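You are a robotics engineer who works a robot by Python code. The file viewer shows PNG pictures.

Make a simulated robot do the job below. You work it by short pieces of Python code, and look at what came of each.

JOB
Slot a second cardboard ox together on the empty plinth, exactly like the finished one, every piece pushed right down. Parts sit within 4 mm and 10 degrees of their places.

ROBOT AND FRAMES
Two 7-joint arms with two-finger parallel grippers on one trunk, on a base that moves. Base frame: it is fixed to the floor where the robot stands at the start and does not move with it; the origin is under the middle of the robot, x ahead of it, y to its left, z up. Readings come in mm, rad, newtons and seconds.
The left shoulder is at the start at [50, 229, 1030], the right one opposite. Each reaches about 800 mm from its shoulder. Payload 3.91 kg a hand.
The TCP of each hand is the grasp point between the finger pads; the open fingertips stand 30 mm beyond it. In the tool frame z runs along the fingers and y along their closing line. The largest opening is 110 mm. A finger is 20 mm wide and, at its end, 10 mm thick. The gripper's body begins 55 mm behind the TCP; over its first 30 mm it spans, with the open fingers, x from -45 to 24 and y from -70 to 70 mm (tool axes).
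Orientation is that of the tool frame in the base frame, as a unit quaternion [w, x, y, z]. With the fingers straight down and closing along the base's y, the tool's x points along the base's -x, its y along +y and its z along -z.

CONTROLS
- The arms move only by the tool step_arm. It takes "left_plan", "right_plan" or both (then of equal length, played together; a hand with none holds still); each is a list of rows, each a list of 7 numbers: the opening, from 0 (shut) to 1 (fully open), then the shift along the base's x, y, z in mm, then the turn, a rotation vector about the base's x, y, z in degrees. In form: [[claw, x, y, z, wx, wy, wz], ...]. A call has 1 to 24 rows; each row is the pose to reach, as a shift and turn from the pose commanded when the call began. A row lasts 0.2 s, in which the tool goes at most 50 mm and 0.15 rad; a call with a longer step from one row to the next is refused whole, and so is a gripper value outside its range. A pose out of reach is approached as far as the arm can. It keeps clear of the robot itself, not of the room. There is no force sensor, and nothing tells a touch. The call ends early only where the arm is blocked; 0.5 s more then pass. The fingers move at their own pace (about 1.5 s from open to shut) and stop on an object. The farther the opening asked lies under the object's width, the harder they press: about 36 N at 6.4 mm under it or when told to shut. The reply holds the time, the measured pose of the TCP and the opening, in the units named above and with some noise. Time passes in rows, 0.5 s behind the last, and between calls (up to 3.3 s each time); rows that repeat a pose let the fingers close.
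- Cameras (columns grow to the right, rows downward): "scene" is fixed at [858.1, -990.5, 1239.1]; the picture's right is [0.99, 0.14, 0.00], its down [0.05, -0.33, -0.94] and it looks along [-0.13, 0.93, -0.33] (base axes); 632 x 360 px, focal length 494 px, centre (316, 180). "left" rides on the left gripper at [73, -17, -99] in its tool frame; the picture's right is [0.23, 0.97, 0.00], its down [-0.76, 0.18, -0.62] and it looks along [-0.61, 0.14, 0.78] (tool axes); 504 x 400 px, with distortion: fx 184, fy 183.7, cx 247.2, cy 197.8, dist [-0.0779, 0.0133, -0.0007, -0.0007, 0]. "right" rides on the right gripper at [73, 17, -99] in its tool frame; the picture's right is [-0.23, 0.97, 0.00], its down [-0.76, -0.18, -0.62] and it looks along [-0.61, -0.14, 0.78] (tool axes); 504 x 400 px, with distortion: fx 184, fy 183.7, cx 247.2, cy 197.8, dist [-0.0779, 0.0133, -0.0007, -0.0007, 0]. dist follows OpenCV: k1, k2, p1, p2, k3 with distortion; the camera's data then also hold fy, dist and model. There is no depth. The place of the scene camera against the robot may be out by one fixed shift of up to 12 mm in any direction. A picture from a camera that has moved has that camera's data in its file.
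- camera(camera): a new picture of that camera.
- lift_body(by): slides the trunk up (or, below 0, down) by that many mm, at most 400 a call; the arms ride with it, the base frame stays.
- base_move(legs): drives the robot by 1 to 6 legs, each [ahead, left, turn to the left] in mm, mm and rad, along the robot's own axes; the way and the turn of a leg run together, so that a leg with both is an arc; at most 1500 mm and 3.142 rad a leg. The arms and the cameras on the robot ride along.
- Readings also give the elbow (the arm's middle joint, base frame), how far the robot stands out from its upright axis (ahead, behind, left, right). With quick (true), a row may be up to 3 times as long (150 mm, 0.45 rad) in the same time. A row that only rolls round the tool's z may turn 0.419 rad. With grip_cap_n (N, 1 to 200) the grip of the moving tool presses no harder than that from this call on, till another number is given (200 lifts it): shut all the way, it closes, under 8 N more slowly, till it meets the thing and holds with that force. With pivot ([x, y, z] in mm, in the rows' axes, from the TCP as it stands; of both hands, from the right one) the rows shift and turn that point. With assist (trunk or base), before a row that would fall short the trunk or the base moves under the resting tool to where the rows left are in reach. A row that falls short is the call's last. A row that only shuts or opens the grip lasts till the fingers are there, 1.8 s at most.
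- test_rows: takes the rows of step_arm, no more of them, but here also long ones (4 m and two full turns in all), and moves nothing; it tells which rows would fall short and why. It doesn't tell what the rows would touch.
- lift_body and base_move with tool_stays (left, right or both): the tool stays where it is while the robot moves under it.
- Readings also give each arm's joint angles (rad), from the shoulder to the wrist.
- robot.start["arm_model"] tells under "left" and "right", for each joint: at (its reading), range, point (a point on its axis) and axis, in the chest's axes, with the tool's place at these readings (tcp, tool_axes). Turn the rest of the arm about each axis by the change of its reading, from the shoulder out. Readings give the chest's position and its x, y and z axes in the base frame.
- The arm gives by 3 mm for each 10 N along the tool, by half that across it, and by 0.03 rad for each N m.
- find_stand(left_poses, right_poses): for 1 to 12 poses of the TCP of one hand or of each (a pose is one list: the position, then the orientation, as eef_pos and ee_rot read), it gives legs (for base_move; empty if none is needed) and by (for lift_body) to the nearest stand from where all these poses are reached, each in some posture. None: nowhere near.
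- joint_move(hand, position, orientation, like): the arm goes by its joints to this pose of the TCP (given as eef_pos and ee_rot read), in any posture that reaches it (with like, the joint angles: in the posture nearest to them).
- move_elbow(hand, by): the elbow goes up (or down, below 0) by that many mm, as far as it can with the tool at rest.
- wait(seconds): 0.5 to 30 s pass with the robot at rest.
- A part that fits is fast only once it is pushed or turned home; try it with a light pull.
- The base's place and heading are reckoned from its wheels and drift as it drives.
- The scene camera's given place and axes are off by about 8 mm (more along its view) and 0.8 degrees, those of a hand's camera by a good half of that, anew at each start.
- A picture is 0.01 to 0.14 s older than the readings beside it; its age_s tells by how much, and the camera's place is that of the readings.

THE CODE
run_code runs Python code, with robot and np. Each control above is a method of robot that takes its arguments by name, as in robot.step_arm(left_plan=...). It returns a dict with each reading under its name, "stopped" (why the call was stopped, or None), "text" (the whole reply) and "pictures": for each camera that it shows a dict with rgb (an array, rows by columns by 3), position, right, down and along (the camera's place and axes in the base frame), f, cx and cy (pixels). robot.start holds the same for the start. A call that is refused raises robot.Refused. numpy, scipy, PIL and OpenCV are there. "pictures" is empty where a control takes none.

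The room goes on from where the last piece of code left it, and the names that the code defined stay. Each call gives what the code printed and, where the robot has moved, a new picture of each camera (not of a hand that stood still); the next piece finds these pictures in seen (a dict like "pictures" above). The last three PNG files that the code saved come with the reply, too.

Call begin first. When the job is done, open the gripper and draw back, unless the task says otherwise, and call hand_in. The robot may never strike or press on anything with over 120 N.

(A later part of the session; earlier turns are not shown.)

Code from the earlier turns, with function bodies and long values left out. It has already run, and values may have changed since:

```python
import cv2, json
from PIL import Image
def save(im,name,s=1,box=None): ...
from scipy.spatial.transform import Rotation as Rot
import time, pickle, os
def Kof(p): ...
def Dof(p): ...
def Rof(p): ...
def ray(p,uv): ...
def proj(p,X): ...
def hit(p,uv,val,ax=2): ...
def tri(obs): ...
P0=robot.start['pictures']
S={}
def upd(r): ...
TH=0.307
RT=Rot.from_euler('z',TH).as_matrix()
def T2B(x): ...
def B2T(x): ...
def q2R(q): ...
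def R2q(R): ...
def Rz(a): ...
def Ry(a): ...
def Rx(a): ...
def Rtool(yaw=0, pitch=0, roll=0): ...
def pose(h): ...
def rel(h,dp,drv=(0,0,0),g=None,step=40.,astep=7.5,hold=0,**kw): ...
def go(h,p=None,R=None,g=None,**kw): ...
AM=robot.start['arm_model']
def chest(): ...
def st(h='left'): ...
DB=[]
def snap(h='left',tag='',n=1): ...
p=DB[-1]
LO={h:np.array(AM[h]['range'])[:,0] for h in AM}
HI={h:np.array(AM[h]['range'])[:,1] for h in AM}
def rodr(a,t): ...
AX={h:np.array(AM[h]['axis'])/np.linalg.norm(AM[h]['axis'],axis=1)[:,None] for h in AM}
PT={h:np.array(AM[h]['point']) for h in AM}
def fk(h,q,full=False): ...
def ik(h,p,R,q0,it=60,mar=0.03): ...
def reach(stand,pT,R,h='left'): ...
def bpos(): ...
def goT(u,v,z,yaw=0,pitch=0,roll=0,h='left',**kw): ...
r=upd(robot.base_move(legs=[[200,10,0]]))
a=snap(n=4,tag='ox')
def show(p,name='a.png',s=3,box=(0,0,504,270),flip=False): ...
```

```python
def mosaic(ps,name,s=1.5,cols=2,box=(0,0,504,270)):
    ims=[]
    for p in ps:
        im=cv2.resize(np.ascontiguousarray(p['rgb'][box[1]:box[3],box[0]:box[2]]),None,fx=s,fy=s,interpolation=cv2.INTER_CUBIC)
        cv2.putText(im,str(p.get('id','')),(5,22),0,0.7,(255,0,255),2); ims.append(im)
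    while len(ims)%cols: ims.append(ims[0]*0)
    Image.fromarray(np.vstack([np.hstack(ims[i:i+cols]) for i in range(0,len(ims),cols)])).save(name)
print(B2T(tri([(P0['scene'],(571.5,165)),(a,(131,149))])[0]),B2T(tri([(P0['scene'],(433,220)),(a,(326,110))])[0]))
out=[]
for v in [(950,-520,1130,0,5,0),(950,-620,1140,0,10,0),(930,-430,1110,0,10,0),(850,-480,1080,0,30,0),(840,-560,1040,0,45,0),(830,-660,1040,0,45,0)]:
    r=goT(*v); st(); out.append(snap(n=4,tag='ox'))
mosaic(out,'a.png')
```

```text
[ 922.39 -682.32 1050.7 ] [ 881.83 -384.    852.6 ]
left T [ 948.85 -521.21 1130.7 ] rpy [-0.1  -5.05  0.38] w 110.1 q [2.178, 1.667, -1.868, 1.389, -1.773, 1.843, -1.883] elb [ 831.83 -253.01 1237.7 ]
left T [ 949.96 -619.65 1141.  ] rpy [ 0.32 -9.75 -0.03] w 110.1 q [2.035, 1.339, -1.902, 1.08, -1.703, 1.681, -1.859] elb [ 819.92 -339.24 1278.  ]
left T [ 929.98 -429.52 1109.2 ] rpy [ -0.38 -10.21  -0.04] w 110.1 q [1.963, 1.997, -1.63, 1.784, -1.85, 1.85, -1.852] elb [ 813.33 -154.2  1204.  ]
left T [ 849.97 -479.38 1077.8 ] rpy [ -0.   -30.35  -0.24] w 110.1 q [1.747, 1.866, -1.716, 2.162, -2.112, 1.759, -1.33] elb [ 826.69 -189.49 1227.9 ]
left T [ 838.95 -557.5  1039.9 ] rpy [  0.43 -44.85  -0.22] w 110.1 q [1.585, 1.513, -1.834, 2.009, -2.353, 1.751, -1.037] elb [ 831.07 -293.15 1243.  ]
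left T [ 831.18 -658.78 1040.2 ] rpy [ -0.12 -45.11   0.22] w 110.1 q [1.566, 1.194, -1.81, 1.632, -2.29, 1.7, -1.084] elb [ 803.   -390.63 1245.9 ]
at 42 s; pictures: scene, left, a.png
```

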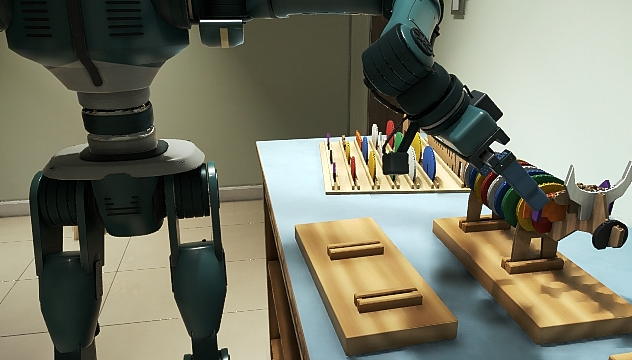

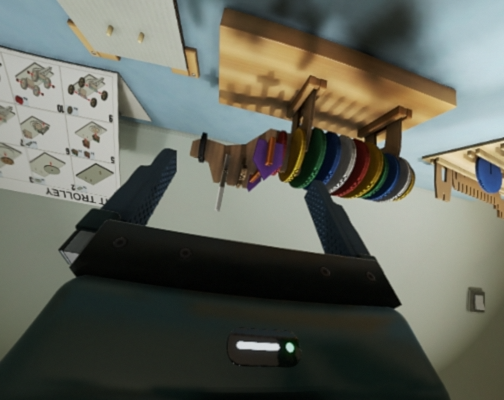

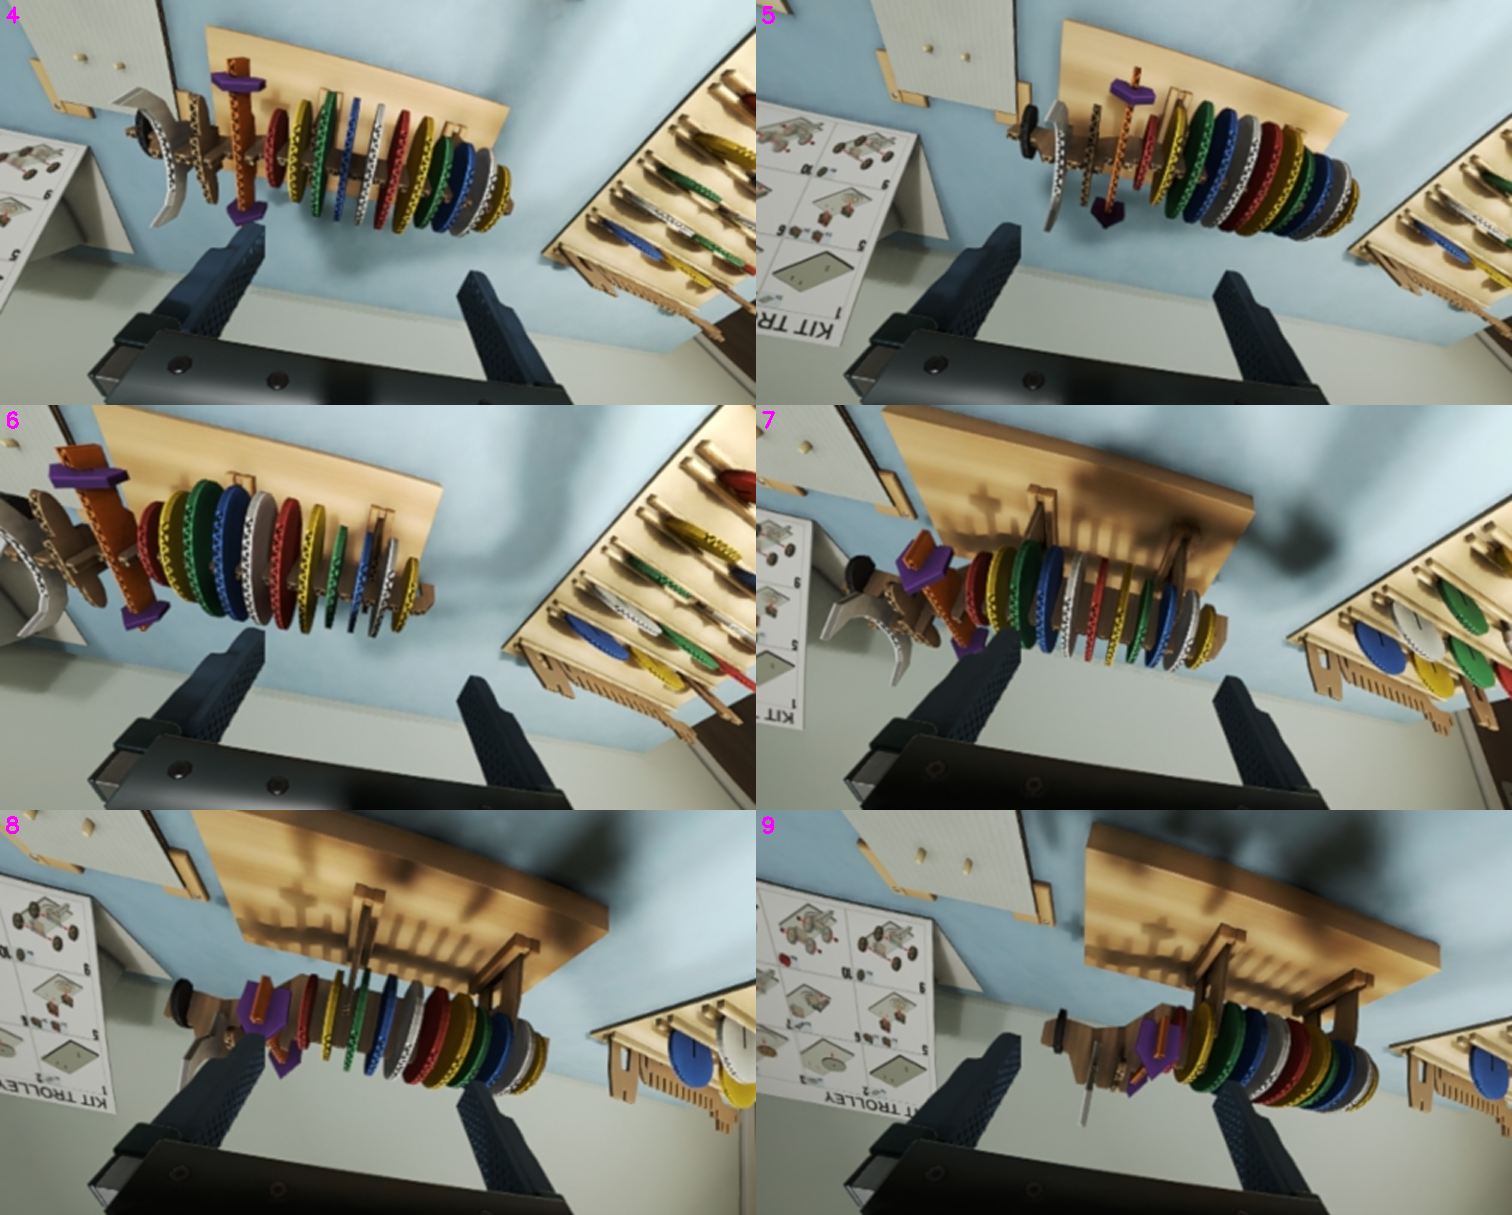

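```python
out=[]
for v in [(810,-640,1030,0,70,0),(810,-520,1030,0,70,0),(790,-560,1060,0,30,0),(730,-600,1040,0,5,0),(730,-590,1040,40,10,0),(760,-620,1120,-40,10,0),(760,-650,1130,-80,15,0),(900,-620,1140,-80,15,0)]:
    r=goT(*v); st(); out.append(snap(n=4,tag='ox'))
mosaic(out,'a.png')
```

```text
left T [ 810.23 -642.81 1030.7 ] rpy [  0.64 -70.02  -0.55] w 110.1 q [1.538, 1.056, -2.035, 1.712, -2.566, 1.946, -0.826] elb [ 779.93 -424.34 1237.  ]
left T [ 809.92 -519.34 1030.8 ] rpy [ -0.49 -70.     0.24] w 110.1 q [1.876, 1.279, -2.525, 2.149, -2.571, 2.016, -0.588] elb [ 817.13 -355.98 1267.4 ]
left T [ 789.23 -559.15 1059.  ] rpy [ -0.13 -29.98  -0.27] w 110.1 q [2.056, 1.511, -2.166, 2.058, -2.051, 1.726, -1.042] elb [ 834.91 -296.58 1261.  ]
left T [ 731.46 -601.05 1040.2 ] rpy [ 0.25 -4.92  0.27] w 110.1 q [1.981, 1.4, -2.1, 1.862, -1.614, 1.475, -1.114] elb [ 827.84 -325.49 1270.6 ]
left T [ 729.05 -589.8  1038.8 ] rpy [ 39.91 -10.38   0.07] w 110.1 q [1.934, 1.353, -2.066, 1.848, -1.604, 1.581, -0.393] elb [ 821.04 -340.33 1272.5 ]
left T [ 759.86 -620.33 1120.  ] rpy [-39.71  -9.43   0.21] w 110.1 q [2.049, 1.428, -1.923, 1.81, -1.637, 1.623, -1.899] elb [ 825.82 -313.   1276.2 ]
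left T [ 759.79 -647.69 1131.8 ] rpy [-79.95 -15.26   0.1 ] w 110.1 q [2.009, 1.443, -1.857, 1.772, -1.614, 1.473, -2.642] elb [ 827.66 -311.17 1275.1 ]
go miss left [-24.88 -14.87  -3.8 ] 0.1
left T [ 871.79 -626.65 1136.2 ] rpy [-80.04 -15.     0.09] w 110.1 q [1.979, 1.546, -1.792, 1.504, -1.607, 1.497, -3.011] elb [ 832.47 -285.42 1264.8 ]
at 60 s; pictures: scene, left, a.png
```

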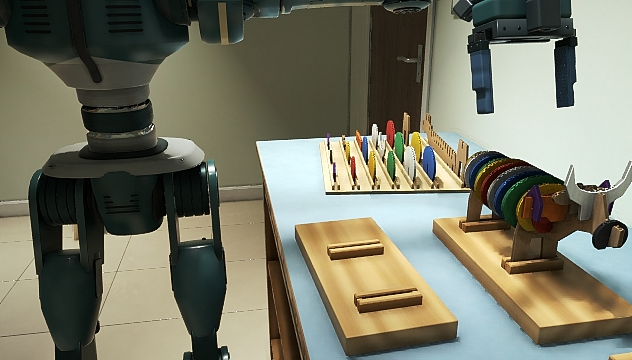

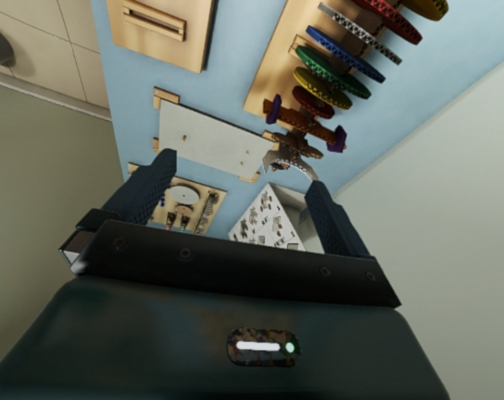

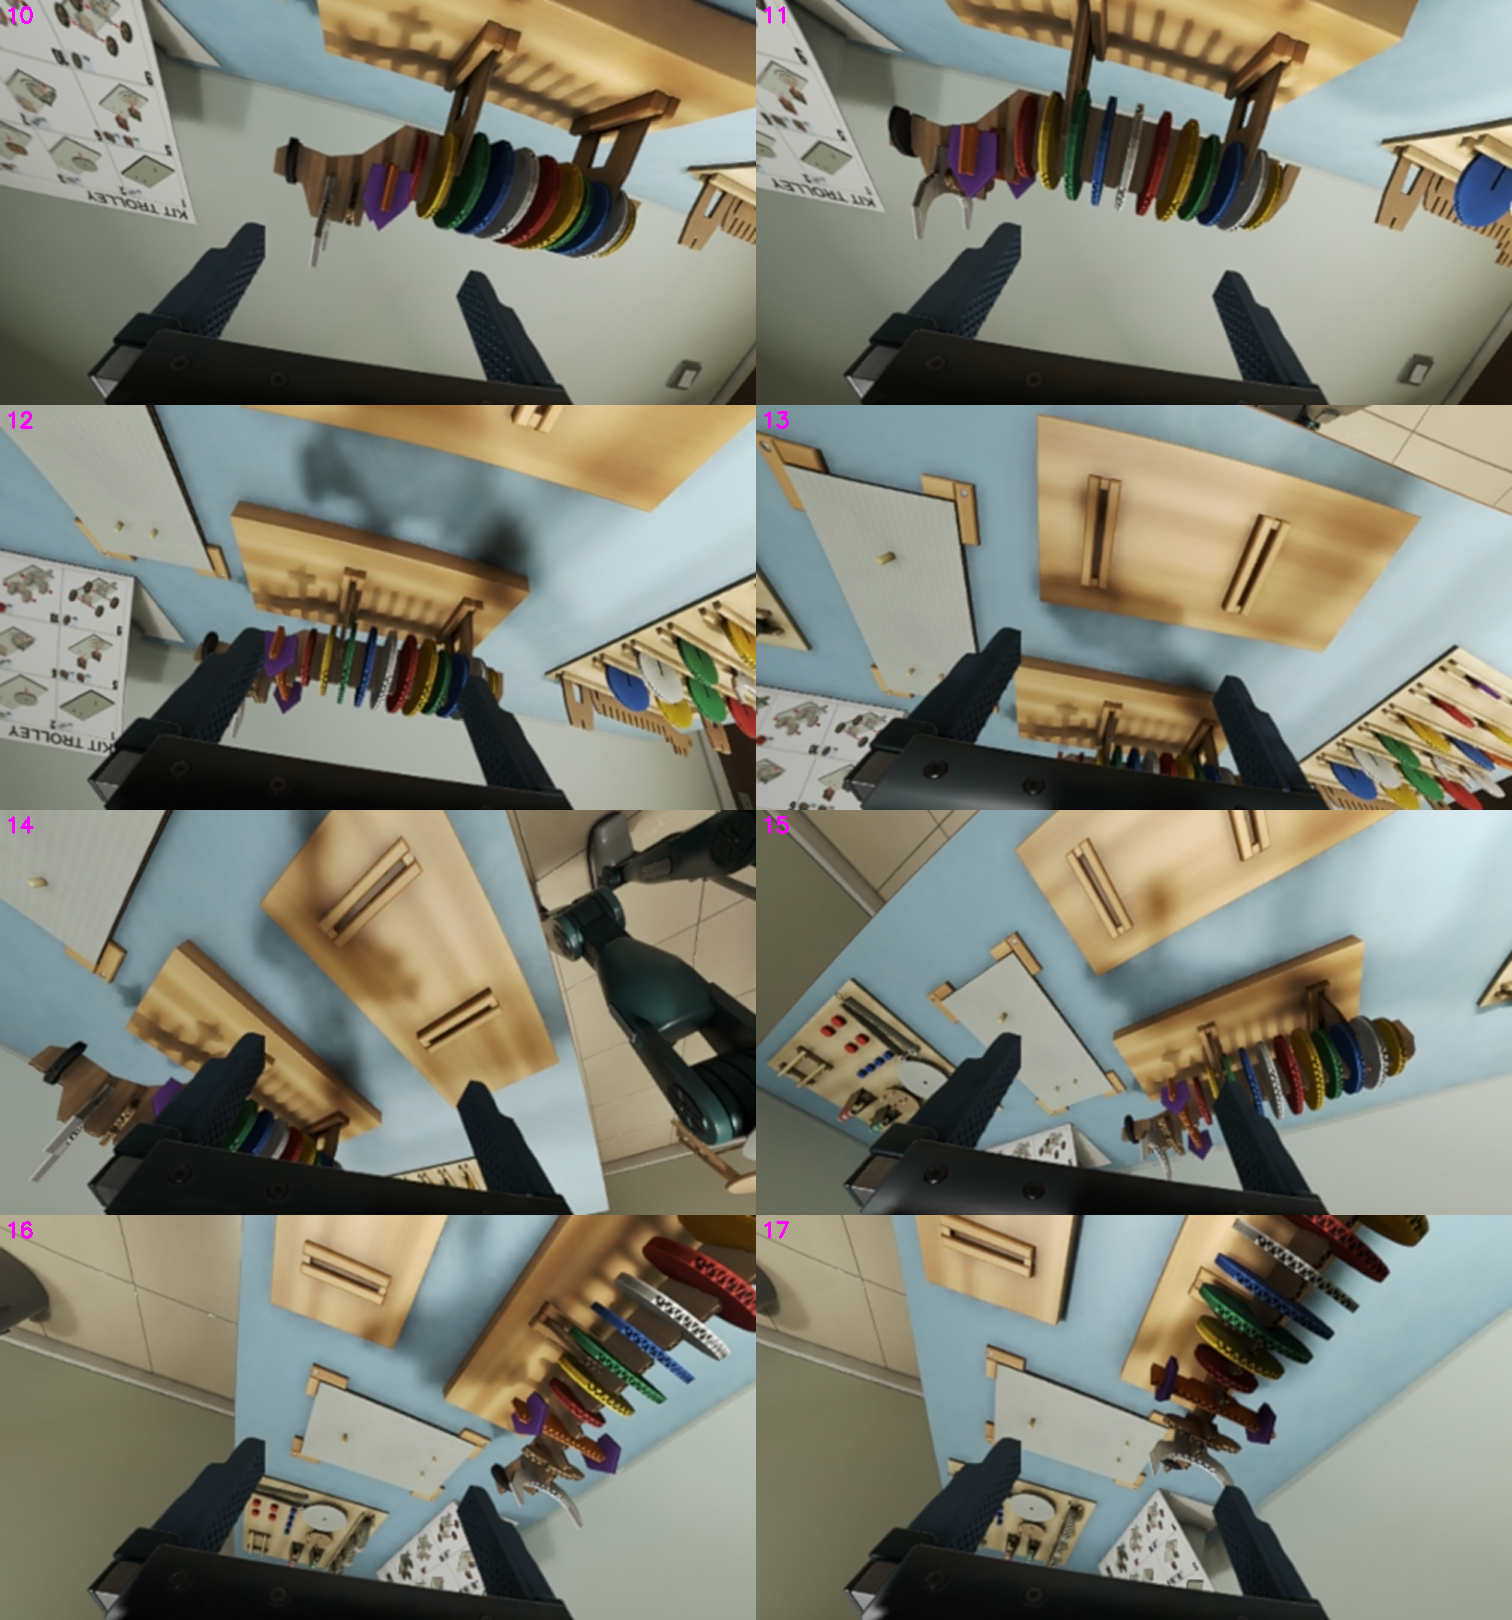

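```python
Rn=np.array([[0.23,0.97,0],[-0.76,0.18,-0.62],[-0.61,0.14,0.78]]).T
u_,s_,v_=np.linalg.svd(Rn);Rn=u_@v_
for p in DB:
    c,Rc=p['chest'];pf,Rf=fk('left',p['q']);pf=Rc@pf+c;Rf=Rc@Rf
    print(p['id'],p['tR'].T@(p['position']-p['tp']),Rot.from_matrix(p['tR'].T@Rof(p)@Rn.T).as_rotvec(degrees=True),'| fk',Rf.T@(p['position']-pf),Rot.from_matrix(Rf.T@Rof(p)@Rn.T).as_rotvec(degrees=True), B2T(p['position']-p['tp']-p['tR']@[73,-17,-99]))
```

```text
0 [ 74.86 -17.54 -99.97] [-0.19  0.02  0.18] | fk [ 75.49 -16.28 -97.92] [-0.21  0.1   0.23] [-2.   -0.53  0.64]
1 [ 74.83 -17.44 -99.97] [-0.19  0.02  0.17] | fk [ 75.51 -16.49 -98.63] [-0.11  0.05  0.25] [-1.97 -0.43  0.64]
2 [  74.84  -17.54 -100.07] [-0.19  0.03  0.16] | fk [ 75.34 -16.69 -98.58] [-0.01  0.    0.23] [-2.   -0.53  0.74]
3 [ 73.11 -18.64 -97.84] [-0.03 -0.06  0.14] | fk [ 72.47 -18.56 -96.8 ] [ 0.01 -0.02  0.09] [ 0.08 -1.64 -1.16]
4 [ 73.01 -18.01 -97.43] [-0.17 -0.17  0.05] | fk [ 72.44 -16.84 -97.3 ] [-0.14  0.05  0.02] [ 0.13 -1.   -1.57]
5 [ 72.38 -16.98 -98.18] [-0.22  0.06  0.17] | fk [ 71.93 -15.79 -97.05] [-0.13 -0.    0.09] [ 0.76  0.03 -0.7 ]
6 [ 74.23 -17.96 -97.63] [ 0.01 -0.06  0.12] | fk [ 74.3  -17.54 -97.19] [-0.03 -0.14  0.13] [-0.97 -0.95 -1.57]
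7 [ 72.27 -18.01 -97.77] [-0.22  0.22  0.12] | fk [ 74.22 -16.85 -97.12] [-0.1   0.08  0.16] [ 1.25 -1.02 -0.69]
8 [ 75.15 -16.46 -97.66] [0.05 0.09 0.06] | fk [ 74.33 -16.19 -97.91] [0.04 0.05 0.02] [-0.59  0.54 -2.47]
9 [ 73.72 -18.7  -98.31] [-0.19  0.03  0.08] | fk [ 73.92 -15.66 -99.94] [-0.14  0.18  0.17] [-0.02 -1.69 -1.  ]
10 [ 74.69 -16.92 -99.44] [ 0.19 -0.    0.08] | fk [ 74.55 -15.81 -99.76] [-0.07  0.07  0.09] [-0.99  0.07 -1.43]
11 [ 75.1  -18.28 -97.5 ] [0.02 0.02 0.09] | fk [ 74.43 -17.75 -97.49] [-0.03  0.06  0.06] [ 0.69 -1.28 -2.49]
12 [ 74.19 -18.28 -97.71] [-0.14  0.02  0.16] | fk [ 73.38 -17.59 -98.76] [0.01 0.12 0.16] [-0.38 -1.29 -1.71]
13 [ 73.53 -17.27 -98.14] [-0.11  0.08  0.17] | fk [ 72.92 -17.95 -99.52] [ 0.01 -0.07  0.12] [-0.45 -0.27 -0.9 ]
14 [ 73.44 -17.64 -98.71] [-0.12  0.1  -0.01] | fk [ 72.99 -17.66 -98.55] [-0.15 -0.06  0.11] [ 0.12 -0.73 -0.36]
15 [ 72.94 -16.97 -97.53] [-0.03  0.01  0.14] | fk [ 72.77 -19.29 -97.61] [-0.01  0.03 -0.03] [ 0.26 -0.16 -1.44]
16 [ 73.3  -18.41 -96.47] [ 0.1  -0.05  0.28] | fk [ 72.79 -19.68 -97.33] [ 0.06 -0.04  0.17] [-1.32 -0.61 -2.52]
17 [ 72.68 -16.22 -99.28] [-0.11  0.12  0.12] | fk [ 72.39 -17.16 -98.36] [-0.08  0.16  0.19] [ 0.81 -0.1   0.35]
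at 60 s; pictures: none, as the robot has not moved
```

```python
from scipy.optimize import least_squares
from scipy.sparse import lil_matrix
GM=np.ones((400,504),np.uint8)*255
cv2.fillPoly(GM,[np.array([(0,345),(55,272),(55,240),(85,205),(100,203),(130,163),(165,144),(182,146),(182,178),(152,224),(322,250),(300,197),(310,175),(328,176),(338,200),(350,208),(372,252),(385,256),(404,298),(470,400),(0,400)])],0)
sift=cv2.SIFT_create(contrastThreshold=0.02)
def feats(p):
    g=cv2.cvtColor(p['rgb'],cv2.COLOR_RGB2GRAY)
    k,d=sift.detectAndCompute(g,cv2.erode(GM,np.ones((5,5))))
    d=np.sqrt(d/d.sum(1,keepdims=True))
    return np.array([q.pt for q in k])-0.25,d,np.array([q.size for q in k])
ids=list(range(3,len(DB)))
F={i:feats(DB[i]) for i in ids}
print([len(F[i][0]) for i in ids])
def match(ids,thr=0.02):
    par={}
    def find(a):
        while par.setdefault(a,a)!=a: a=par[a]
        return a
    for i in ids:
        for j in ids:
            if j<=i: continue
            ri,rj=ray(DB[i],F[i][0]),ray(DB[j],F[j][0])
            b=DB[j]['position']-DB[i]['position']
            if np.linalg.norm(b)<10: continue
            n=np.cross(b,ri);n/=np.linalg.norm(n,axis=1)[:,None]
            E=np.abs(n@rj.T)
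            D=np.sqrt(np.maximum(2-2*F[i][1]@F[j][1].T,0))
            D[(E>thr)|(F[i][2][:,None]>8)|(F[j][2][None]>8)]=2
            for a in range(len(ri)):
                o=np.argsort(D[a])[:2]
                if D[a,o[0]]<0.42 and D[a,o[0]]<0.75*D[a,o[1]] and np.argmin(D[:,o[0]])==a:
                    par[find((i,a))]=find((j,o[0]))
    tr={}
    for a in list(par): tr.setdefault(find(a),[]).append(a)
    T=[]
    for t in tr.values():
        if len(set(i for i,a in t))<len(t) or len(t)<2: continue
        X,e=tri([(DB[i],F[i][0][a]) for i,a in t])
        if np.abs(e).max()<5 and all((X-DB[i]['position'])@DB[i]['along']>50 for i,a in t) and 800<X[2]<1300 and np.linalg.norm(X-DB[t[0][0]]['position'])<1000: T.append((X,[(i,F[i][0][a]) for i,a in t]))
    return T
TR=match(ids); print(len(TR),np.bincount([len(t[1]) for t in TR]),np.bincount([i for t in TR for i,_ in t[1]]))
```

```text
[658, 719, 755, 801, 703, 672, 649, 629, 605, 721, 565, 394, 546, 600, 493]
813 [  0   0 501 132  81  43  21  18  13   2   2] [  0   0   0 189 123 185 106 142 253 237 174 122 287 167  52 106 114  74]
at 60 s; pictures: none, as the robot has not moved
```

```python
def projn(Xc,p=DB[0]):
    x=Xc[:,0]/Xc[:,2]; y=Xc[:,1]/Xc[:,2]
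    k1,k2,p1,p2,k3=Dof(p); r2=x*x+y*y
    f=1+k1*r2+k2*r2*r2
    return np.c_[184*(x*f+2*p1*x*y+p2*(r2+2*x*x))+247.2,183.7*(y*f+p1*(r2+2*y*y)+2*p2*x*y)+197.8]
def ba(TR,ids,src,sp=1.0,sa=0.15,nfev=40):
    TR=[t for t in TR if len(t[1])>=3]
    ix={i:k for k,i in enumerate(ids)};n=len(ids)
    ci=np.array([ix[i] for t in TR for i,_ in t[1]]);pi=np.array([k for k,t in enumerate(TR) for _ in t[1]]);uv=np.array([u for t in TR for _,u in t[1]])
    if src=='cam': P=np.array([DB[i]['position'] for i in ids]);R=np.array([Rof(DB[i]) for i in ids])
    else: P=np.array([DB[i]['tp']+DB[i]['tR']@[73,-17,-99] for i in ids]);R=np.array([DB[i]['tR']@Rn for i in ids])
    X0=np.array([t[0] for t in TR])
    def poses(x):
        d=x[6:6+6*n].reshape(n,6)
        return P+R@x[:3]+d[:,:3], Rot.from_rotvec(d[:,3:],degrees=True).as_matrix()@R@Rot.from_rotvec(x[3:6],degrees=True).as_matrix()
    def res(x):
        Pc,Rc=poses(x);X=X0+x[6+6*n:].reshape(-1,3);d=x[6:6+6*n].reshape(n,6)
        e=(projn(np.einsum('nij,ni->nj',Rc[ci],X[pi]-Pc[ci]))-uv).ravel()/0.3
        e=np.sign(e)*np.sqrt(np.log1p(e*e/2)*2)
        return np.r_[e,(d[:,:3]/sp).ravel(),(d[:,3:]/sa).ravel(),x[:3]/5,x[3:6]/1]
    m=2*len(ci);N=6+6*n+3*len(TR)
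    J=lil_matrix((m+6*n+6,N),dtype=int)
    for k in range(len(ci)):
        J[2*k:2*k+2,:6]=1;J[2*k:2*k+2,6+6*ci[k]:12+6*ci[k]]=1;J[2*k:2*k+2,6+6*n+3*pi[k]:9+6*n+3*pi[k]]=1
    for k in range(n):
        for a in range(3): J[m+3*k+a,6+6*k+a]=1;J[m+3*n+3*k+a,9+6*k+a]=1
    for a in range(6): J[m+6*n+a,a]=1
    from scipy.optimize._numdiff import approx_derivative, group_columns
    from scipy.sparse.linalg import spsolve
    import scipy.sparse as sps
    J=J.tocsr();gr=group_columns(J);x=np.zeros(N);lam=1e-3;c=np.sum(res(x)**2)
    for it in range(nfev):
        A=approx_derivative(res,x,method='2-point',abs_step=1e-4,sparsity=(J,gr));r=res(x);H=(A.T@A).tocsc()
        for _ in range(8):
            dx=spsolve(H+lam*sps.diags(H.diagonal()+1e-6),-A.T@r);c2=np.sum(res(x+dx)**2)
            if c2<c: x=x+dx;lam/=5;break
            lam*=5
        if c-c2<1e-2:break
        c=min(c,c2)
    Pc,Rc=poses(x);X=X0+x[6+6*n:].reshape(-1,3)
    e=np.linalg.norm(projn(np.einsum('nij,ni->nj',Rc[ci],X[pi]-Pc[ci]))-uv,axis=1)
    print(src,'cost',c,'med err',np.median(e),'he',x[:6],'sd',np.sqrt(np.diag(np.linalg.inv(H.toarray()+1e-9*np.eye(N)))[:6]))
    return x[:6],x[6:6+6*n].reshape(n,6),Pc,Rc
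t0=time.time()
o1=ba(TR,ids,'cam'); print(o1[1].std(0))
o2=ba(TR,ids,'tcp'); print(o2[1].std(0)); print(np.c_[o1[1],o2[1]]); print(time.time()-t0)
```

```text
cam cost 1722.877355058026 med err 0.2052322972040128 he [ 0.45 -2.87 -2.01  0.07  0.26 -0.39] sd [0.66 0.75 0.74 0.09 0.09 0.08]
[0.54 0.48 0.63 0.06 0.08 0.09]
tcp cost 2446.1160865559114 med err 0.21820797320913005 he [ 0.3  -3.   -2.48  0.04  0.31 -0.31] sd [0.66 0.75 0.74 0.09 0.09 0.08]
[0.49 0.61 0.55 0.06 0.11 0.1 ]
[[-0.64  0.44  0.6   0.08 -0.01  0.01 -0.45 -0.33  0.6   0.05 -0.11 -0.01]
 [-0.33  0.03 -0.23 -0.01 -0.04 -0.07  0.03  0.27 -0.39  0.07 -0.14  0.01]
 [ 0.28 -0.85 -0.54 -0.05  0.    0.04  0.41  0.34 -0.11  0.08  0.04  0.02]
 [-0.21  0.49  0.74 -0.06  0.09 -0.06 -0.81  0.02  0.52 -0.13  0.08 -0.07]
 [-0.04 -0.04  0.64 -0.1   0.07 -0.04  0.83  0.03  0.99 -0.01  0.23  0.05]
 [-0.06 -0.85  0.43  0.07  0.04 -0.05 -0.84  0.13 -0.43 -0.05  0.07 -0.07]
 [ 0.24 -0.65 -0.57 -0.07 -0.06 -0.09  0.79 -1.52 -0.17  0.02 -0.05  0.05]
 [ 0.51  0.1   0.3   0.05  0.06 -0.02 -0.36  0.47  0.67 -0.02  0.01 -0.18]
 [-1.15  0.11  1.02 -0.04  0.19 -0.11 -0.35 -0.25  0.5  -0.06  0.2  -0.14]
 [ 0.44  0.27 -0.77  0.01 -0.09  0.09  0.35 -0.39 -1.13  0.1  -0.08  0.1 ]
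 [ 0.69  0.5  -0.71  0.01  0.02 -0.02  0.26  0.55 -0.48  0.02  0.06 -0.04]
 [ 0.25 -0.58 -0.73  0.1   0.   -0.01  0.11 -0.43 -0.35  0.05 -0.02  0.1 ]
 [-0.21  0.47 -0.32 -0.03 -0.17 -0.1   0.02  0.64 -0.43 -0.05 -0.18 -0.11]
 [ 0.95  0.03  0.77  0.02 -0.07  0.19  0.24 -0.7  -0.06 -0.08  0.05 -0.02]
 [-0.69  0.58 -0.59 -0.03 -0.03  0.19 -0.13  1.1   0.17  0.02 -0.08  0.2 ]]
10.331105470657349
at 60 s; pictures: none, as the robot has not moved
```

```python
HE={'left':np.array([0.4,-2.9,-2.2,0.06,0.28,-0.36])}
def cor(p):
    q=dict(p); he=HE[p['h']]
    P=(p['position']+p['tp']+p['tR']@[73.5,-17.5,-98.2])/2
    R1=Rof(p); R2=p['tR']@Rot.from_rotvec([-0.07,0.03,0.12],degrees=True).as_matrix()@Rn
    R=Rot.from_matrix(np.array([R1,R2])).mean().as_matrix()
    return setpose(q,P+R@he[:3],R@Rot.from_rotvec(he[3:],degrees=True).as_matrix())
def setpose(p,P,R):
    q=dict(p);q['position']=np.array(P);q['right'],q['down'],q['along']=R.T;return q
def inframe(p,O,R):   # picture pose expressed in a frame (O,R)
    return setpose(p,R.T@(p['position']-O),R.T@Rof(p))
V={i:inframe(setpose(DB[i],o1[2][k],o1[3][k]),np.zeros(3),RT) for k,i in enumerate(ids)}
def ortho(p,ax,val,r0,r1,s=4,grid=10,lab=True,mask=True,gain=1.0):
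    # plane ax=val ; picture right = first other axis, up = second other axis
    o=[a for a in range(3) if a!=ax]
    xs=np.arange(r0[0],r0[1],1/s)+.5/s; ys=np.arange(r1[1],r1[0],-1/s)-.5/s
    X=np.zeros((len(ys),len(xs),3));X[...,ax]=val;X[...,o[0]]=xs[None];X[...,o[1]]=ys[:,None]
    uv=proj(p,X.reshape(-1,3)).reshape(len(ys),len(xs),2).astype(np.float32)
    uv[((X-p['position'])@p['along'])<10]=-10
    im=cv2.remap(p['rgb'],uv[...,0],uv[...,1],cv2.INTER_CUBIC)
    if gain!=1: im=(255*(im/255.)**(1/gain)).astype(np.uint8)
    if grid:
        for x in np.arange(np.ceil(r0[0]/grid)*grid,r0[1],grid):
            for y in np.arange(np.ceil(r1[0]/grid)*grid,r1[1],grid):
                cv2.circle(im,(int((x-r0[0])*s),int((r1[1]-y)*s)),1,(255,0,255),-1)
        g2=grid*(2 if s*grid<45 else 1)*(2 if s*grid<23 else 1)
        for x in np.arange(np.ceil(r0[0]/g2)*g2,r0[1],g2): cv2.putText(im,'%d'%x,(int((x-r0[0])*s)-12,12),0,0.4,(255,0,255),1)
        for y in np.arange(np.ceil(r1[0]/g2)*g2,r1[1],g2): cv2.putText(im,'%d'%y,(0,int((r1[1]-y)*s)+4),0,0.4,(255,0,255),1)
    return im
def put(name,*ims,v=False):
    ims=list(ims); k=1 if v else 0; m=max(i.shape[k] for i in ims)
    ims=[np.pad(i,((0,0 if v else m-i.shape[0]),(0,m-i.shape[1] if v else 0),(0,0))) for i in ims]
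    Image.fromarray((np.vstack if v else np.hstack)(ims)).save(name)
put('a.png',ortho(V[13],2,852,(605,810),(-720,-340),2.5),ortho(V[14],2,852,(605,810),(-720,-340),2.5),ortho(V[7],2,852,(865,1070),(-740,-360),2.5))
```

```text
at 60 s; pictures: a.png
```

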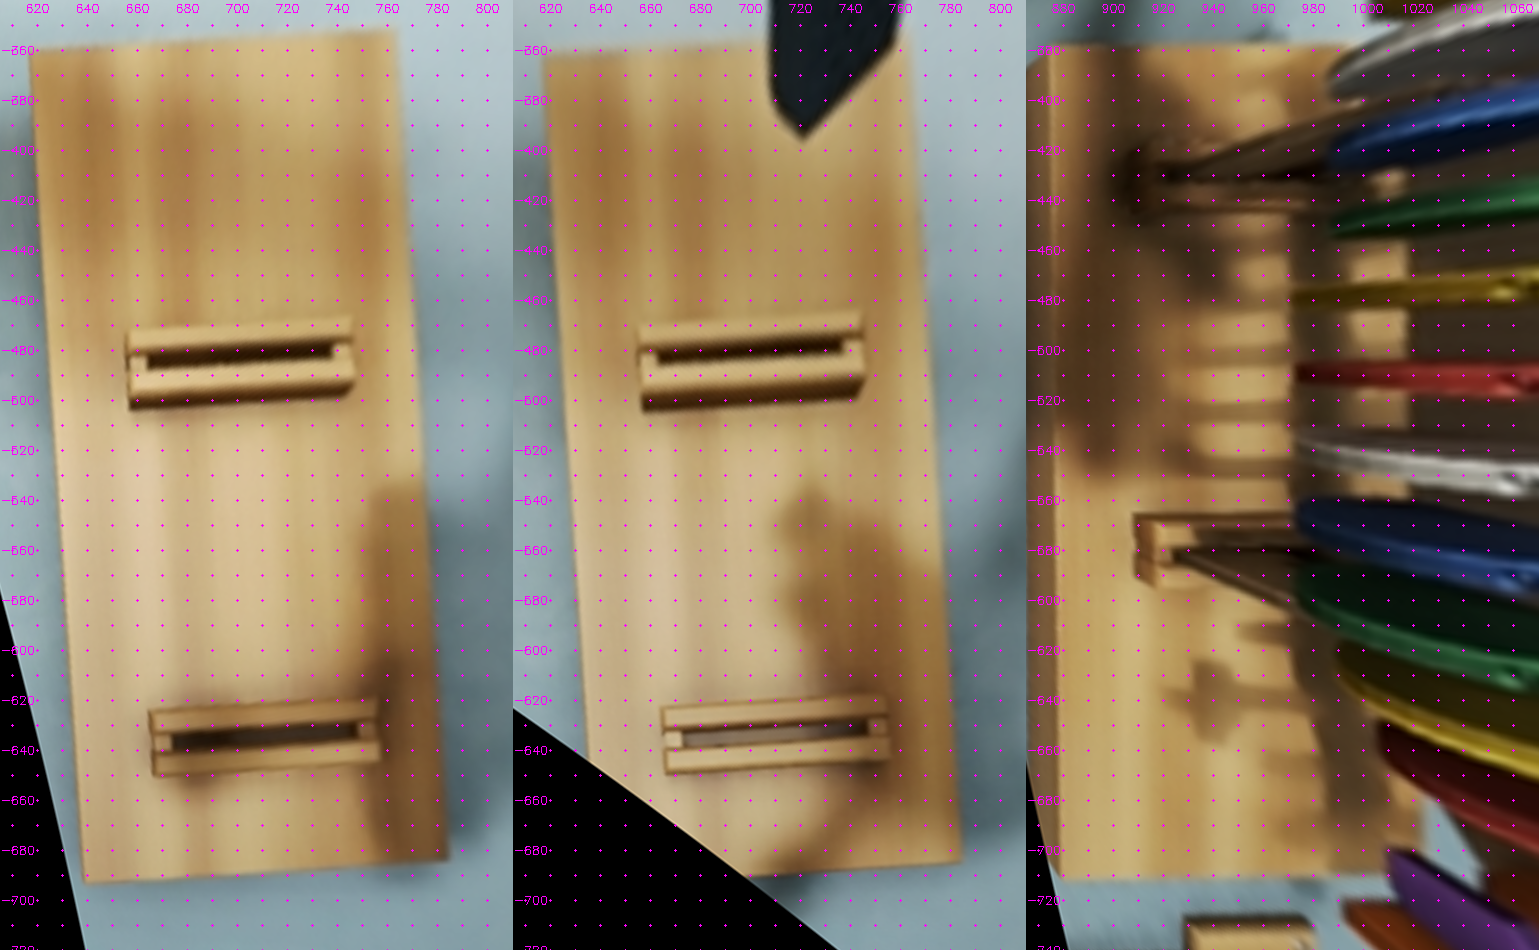

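```python
from scipy.ndimage import map_coordinates, gaussian_filter1d
def gmask(p):
    return GM if p.get('w',110)>100 else p.get('mask',GM)
def feat_img(p,kind):
    im=p['rgb'].astype(np.float32)
    if kind=='wood': return (im[...,0]-im[...,2])   # wood positive, table negative
    if kind=='lum': return im.mean(2)
    if kind=='dark': return -im.mean(2)
def edges(p,A,B,N,img,w=4,n=20,thr=3,mask=None,tang=1.5):
    # A,B 3D ends, N 3D direction toward the side on which img is higher
    A=np.array(A,float);B=np.array(B,float)
    X=A+(B-A)*((np.arange(n)+.5)/n)[:,None]
    Xc=(X-p['position'])@Rof(p); ok=(Xc[:,2]>20)&(np.hypot(Xc[:,0],Xc[:,1])<2.0*Xc[:,2])
    uv=proj(p,X); t=proj(p,X+(B-A)/np.linalg.norm(B-A)*.5)-uv; t/=np.linalg.norm(t,axis=1)[:,None]
    nn=np.c_[-t[:,1],t[:,0]]; nn*=np.sign(np.sum(nn*(proj(p,X+np.array(N)*.5)-uv),1))[:,None]
    ss=np.arange(-w-2,w+2.01,.25); out=[]
    M=gmask(p) if mask is None else mask
    for k in range(n):
        if not ok[k]: continue
        P=uv[k]+ss[:,None,None]*nn[k]+np.linspace(-tang,tang,5)[None,:,None]*t[k]
        if P[...,0].min()<1 or P[...,1].min()<1 or P[...,0].max()>img.shape[1]-2 or P[...,1].max()>img.shape[0]-2: continue
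        if M[P[...,1].astype(int),P[...,0].astype(int)].min()==0: continue
        pr=map_coordinates(img,[P[...,1],P[...,0]],order=1).mean(1)
        g=gaussian_filter1d(pr,2.5,order=1)*4
        j=8+np.argmax(g[8:-8])
        if g[j]<thr or j==8 or j==len(ss)-9: continue
        d=.5*(g[j-1]-g[j+1])/(g[j-1]-2*g[j]+g[j+1]-1e-9)
        out.append(uv[k]+(ss[j]+d*.25)*nn[k])
    return np.array(out).reshape(-1,2)
def lres(p,rays,A,B):
    n=np.cross(A-p['position'],B-p['position']);n/=np.linalg.norm(n)
    return np.atleast_2d(rays)@n*184
def fitlines(model,x0,pics,free=None,ws=(6,3,2),verbose=True,prior=None,**kw):
    x=np.array(x0,float); free=list(range(len(x))) if free is None else free
    for w in ws:
        obs=[]
        for ip,p in enumerate(pics):
            ims={}
            for k,L in enumerate(model(x,p)):
                if L is None: continue
                A,B,N,kind=L[:4]
                if kind not in ims: ims[kind]=feat_img(p,kind)
                e=edges(p,A,B,N,ims[kind],w,n=L[4] if len(L)>4 else 20,**kw)
                if len(e): obs.append((ip,k,np.atleast_2d(ray(p,e))))
        def res(y):
            z=x.copy();z[free]=y;Ms=[model(z,p,True) for p in pics]
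            r=[lres(pics[ip],r,Ms[ip][k][0],Ms[ip][k][1]) for ip,k,r in obs]
            if prior is not None: r.append((y-np.array(x0,float)[free])/np.array(prior)[free]*0.3)
            return np.concatenate(r)
        s=least_squares(res,x[free],loss='cauchy',f_scale=0.3*max(1,w/3),diff_step=None,x_scale=1.0)
        x[free]=s.x
    r=res(x[free])
    if verbose: print('n',len(r),'med',np.round(np.median(np.abs(r)),2),'x',x)
    return x,obs,r
def plinth_model(x,p,all=False):
    # x: u,v,z,yaw(deg; head direction),L,W,H
    O=x[:3];R=Rz(x[3]);L,W,H=x[4:7];out=[]
    c=(p['position']-O)@R
    for ax,sg,half,oh in ((0,1,L/2,W/2),(0,-1,L/2,W/2),(1,1,W/2,L/2),(1,-1,W/2,L/2)):
        for top in (True,False):
            A=np.zeros(3);B=np.zeros(3);N=np.zeros(3);A[ax]=B[ax]=sg*half;A[1-ax]=-oh+4;B[1-ax]=oh-4;N[ax]=-sg
            if not top: A[2]=B[2]=-H
            vis=(sg*c[ax]<half-3) if top else False
            out.append((O+R@A,O+R@B,R@N,'wood',int(oh/4)) if (vis or all) else None)
    return out
xe,_,_=fitlines(plinth_model,[700.5,-522,852,93.7,333,147,27],[V[i] for i in (3,12,13,14,15,16,17)],free=[0,1,2,3,4,5])
def plinth_model2(x,p,all=False):
    out=plinth_model(x,p,all);O=x[:3];R=Rz(x[3])
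    return out
xo,_,_=fitlines(plinth_model,[950,-544,xe[2],-89.7,xe[4],xe[5],27],[V[i] for i in (3,4,5,6,7,8,9,10,11,12,15)],free=[0,1,2,3,4])
```

```text
n 438 med 0.09 x [ 701.31 -520.82  846.98   93.69  340.07  150.04   27.  ]
n 557 med 0.12 x [ 952.45 -545.13  847.36  -89.27  339.18  150.04   27.  ]
at 60 s; pictures: none, as the robot has not moved
```

```python
VO={i:inframe(V[i],xo[:3],Rz(xo[3])) for i in ids}
VE={i:inframe(V[i],xe[:3],Rz(xe[3])) for i in ids}
for i in ids: print(i,VO[i]['position'])
put('a.png',ortho(VO[10],1,-3,(-170,200),(-10,220),4,gain=1.4),v=True)
put('b.png',ortho(VO[11],1,-3,(-170,200),(-10,220),4,gain=1.4),v=True)
```

```text
3 [  10.71 -194.89  387.22]
4 [ -6.2  -89.16 373.37]
5 [ 92.18 -95.21 376.78]
6 [ -99.36 -114.49  344.54]
7 [ -50.4  -216.41  277.64]
8 [  28.85 -237.42  208.25]
9 [ 130.26 -246.97  206.73]
10 [ 111.4  -263.13  144.78]
11 [ -11.35 -261.84  143.99]
12 [  28.1  -279.28  256.42]
13 [  70.21 -305.93  282.81]
14 [ 115.5  -285.4   273.46]
15 [  26.44 -274.5   355.43]
16 [   5.58 -227.76  357.98]
17 [ -15.56 -114.21  364.53]
at 60 s; pictures: a.png, b.png
```

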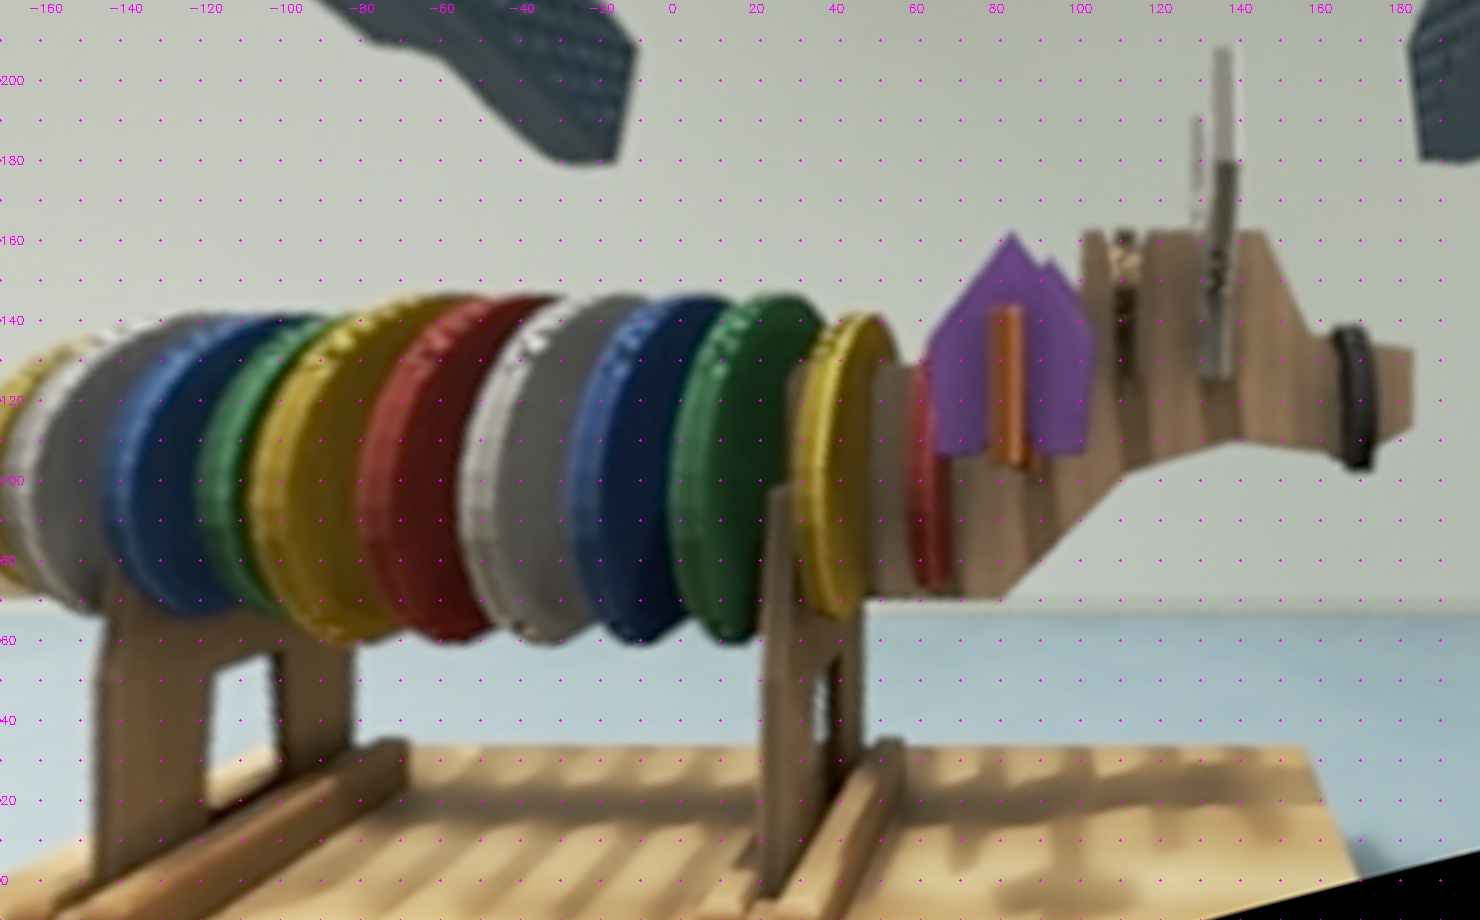

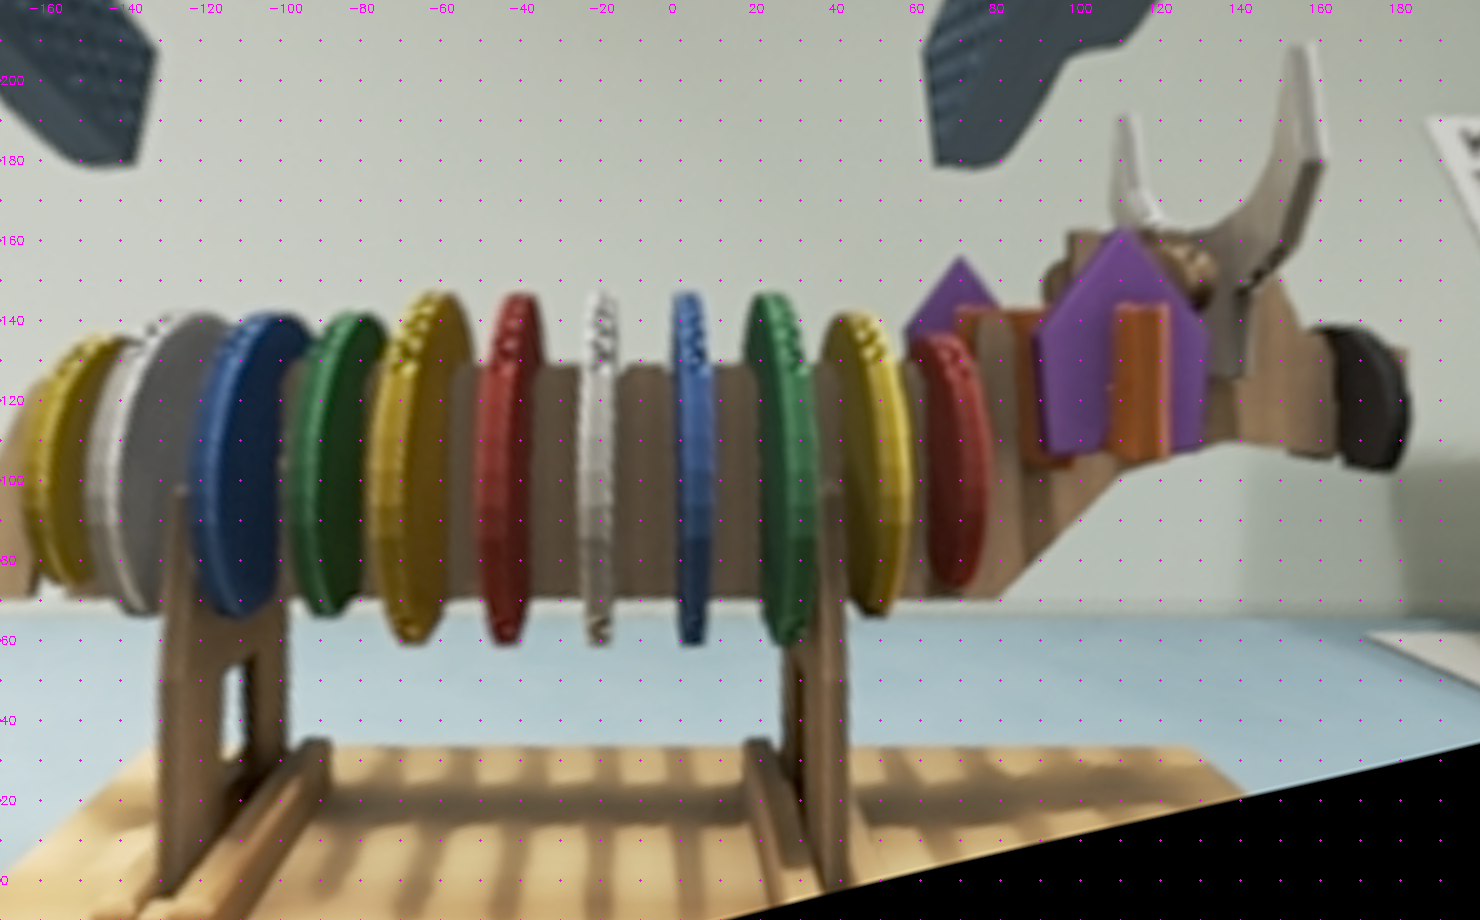

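```python
put('a.png',ortho(VO[5],2,143,(50,200),(-80,80),5,gain=1.4),ortho(VO[4],2,143,(50,200),(-80,80),5,gain=1.4))
put('b.png',ortho(VO[6],2,125,(-180,100),(-60,70),5,gain=1.4),ortho(VO[4],2,125,(-180,100),(-60,70),5,gain=1.4),v=True)
```

```text
at 60 s; pictures: a.png, b.png
```

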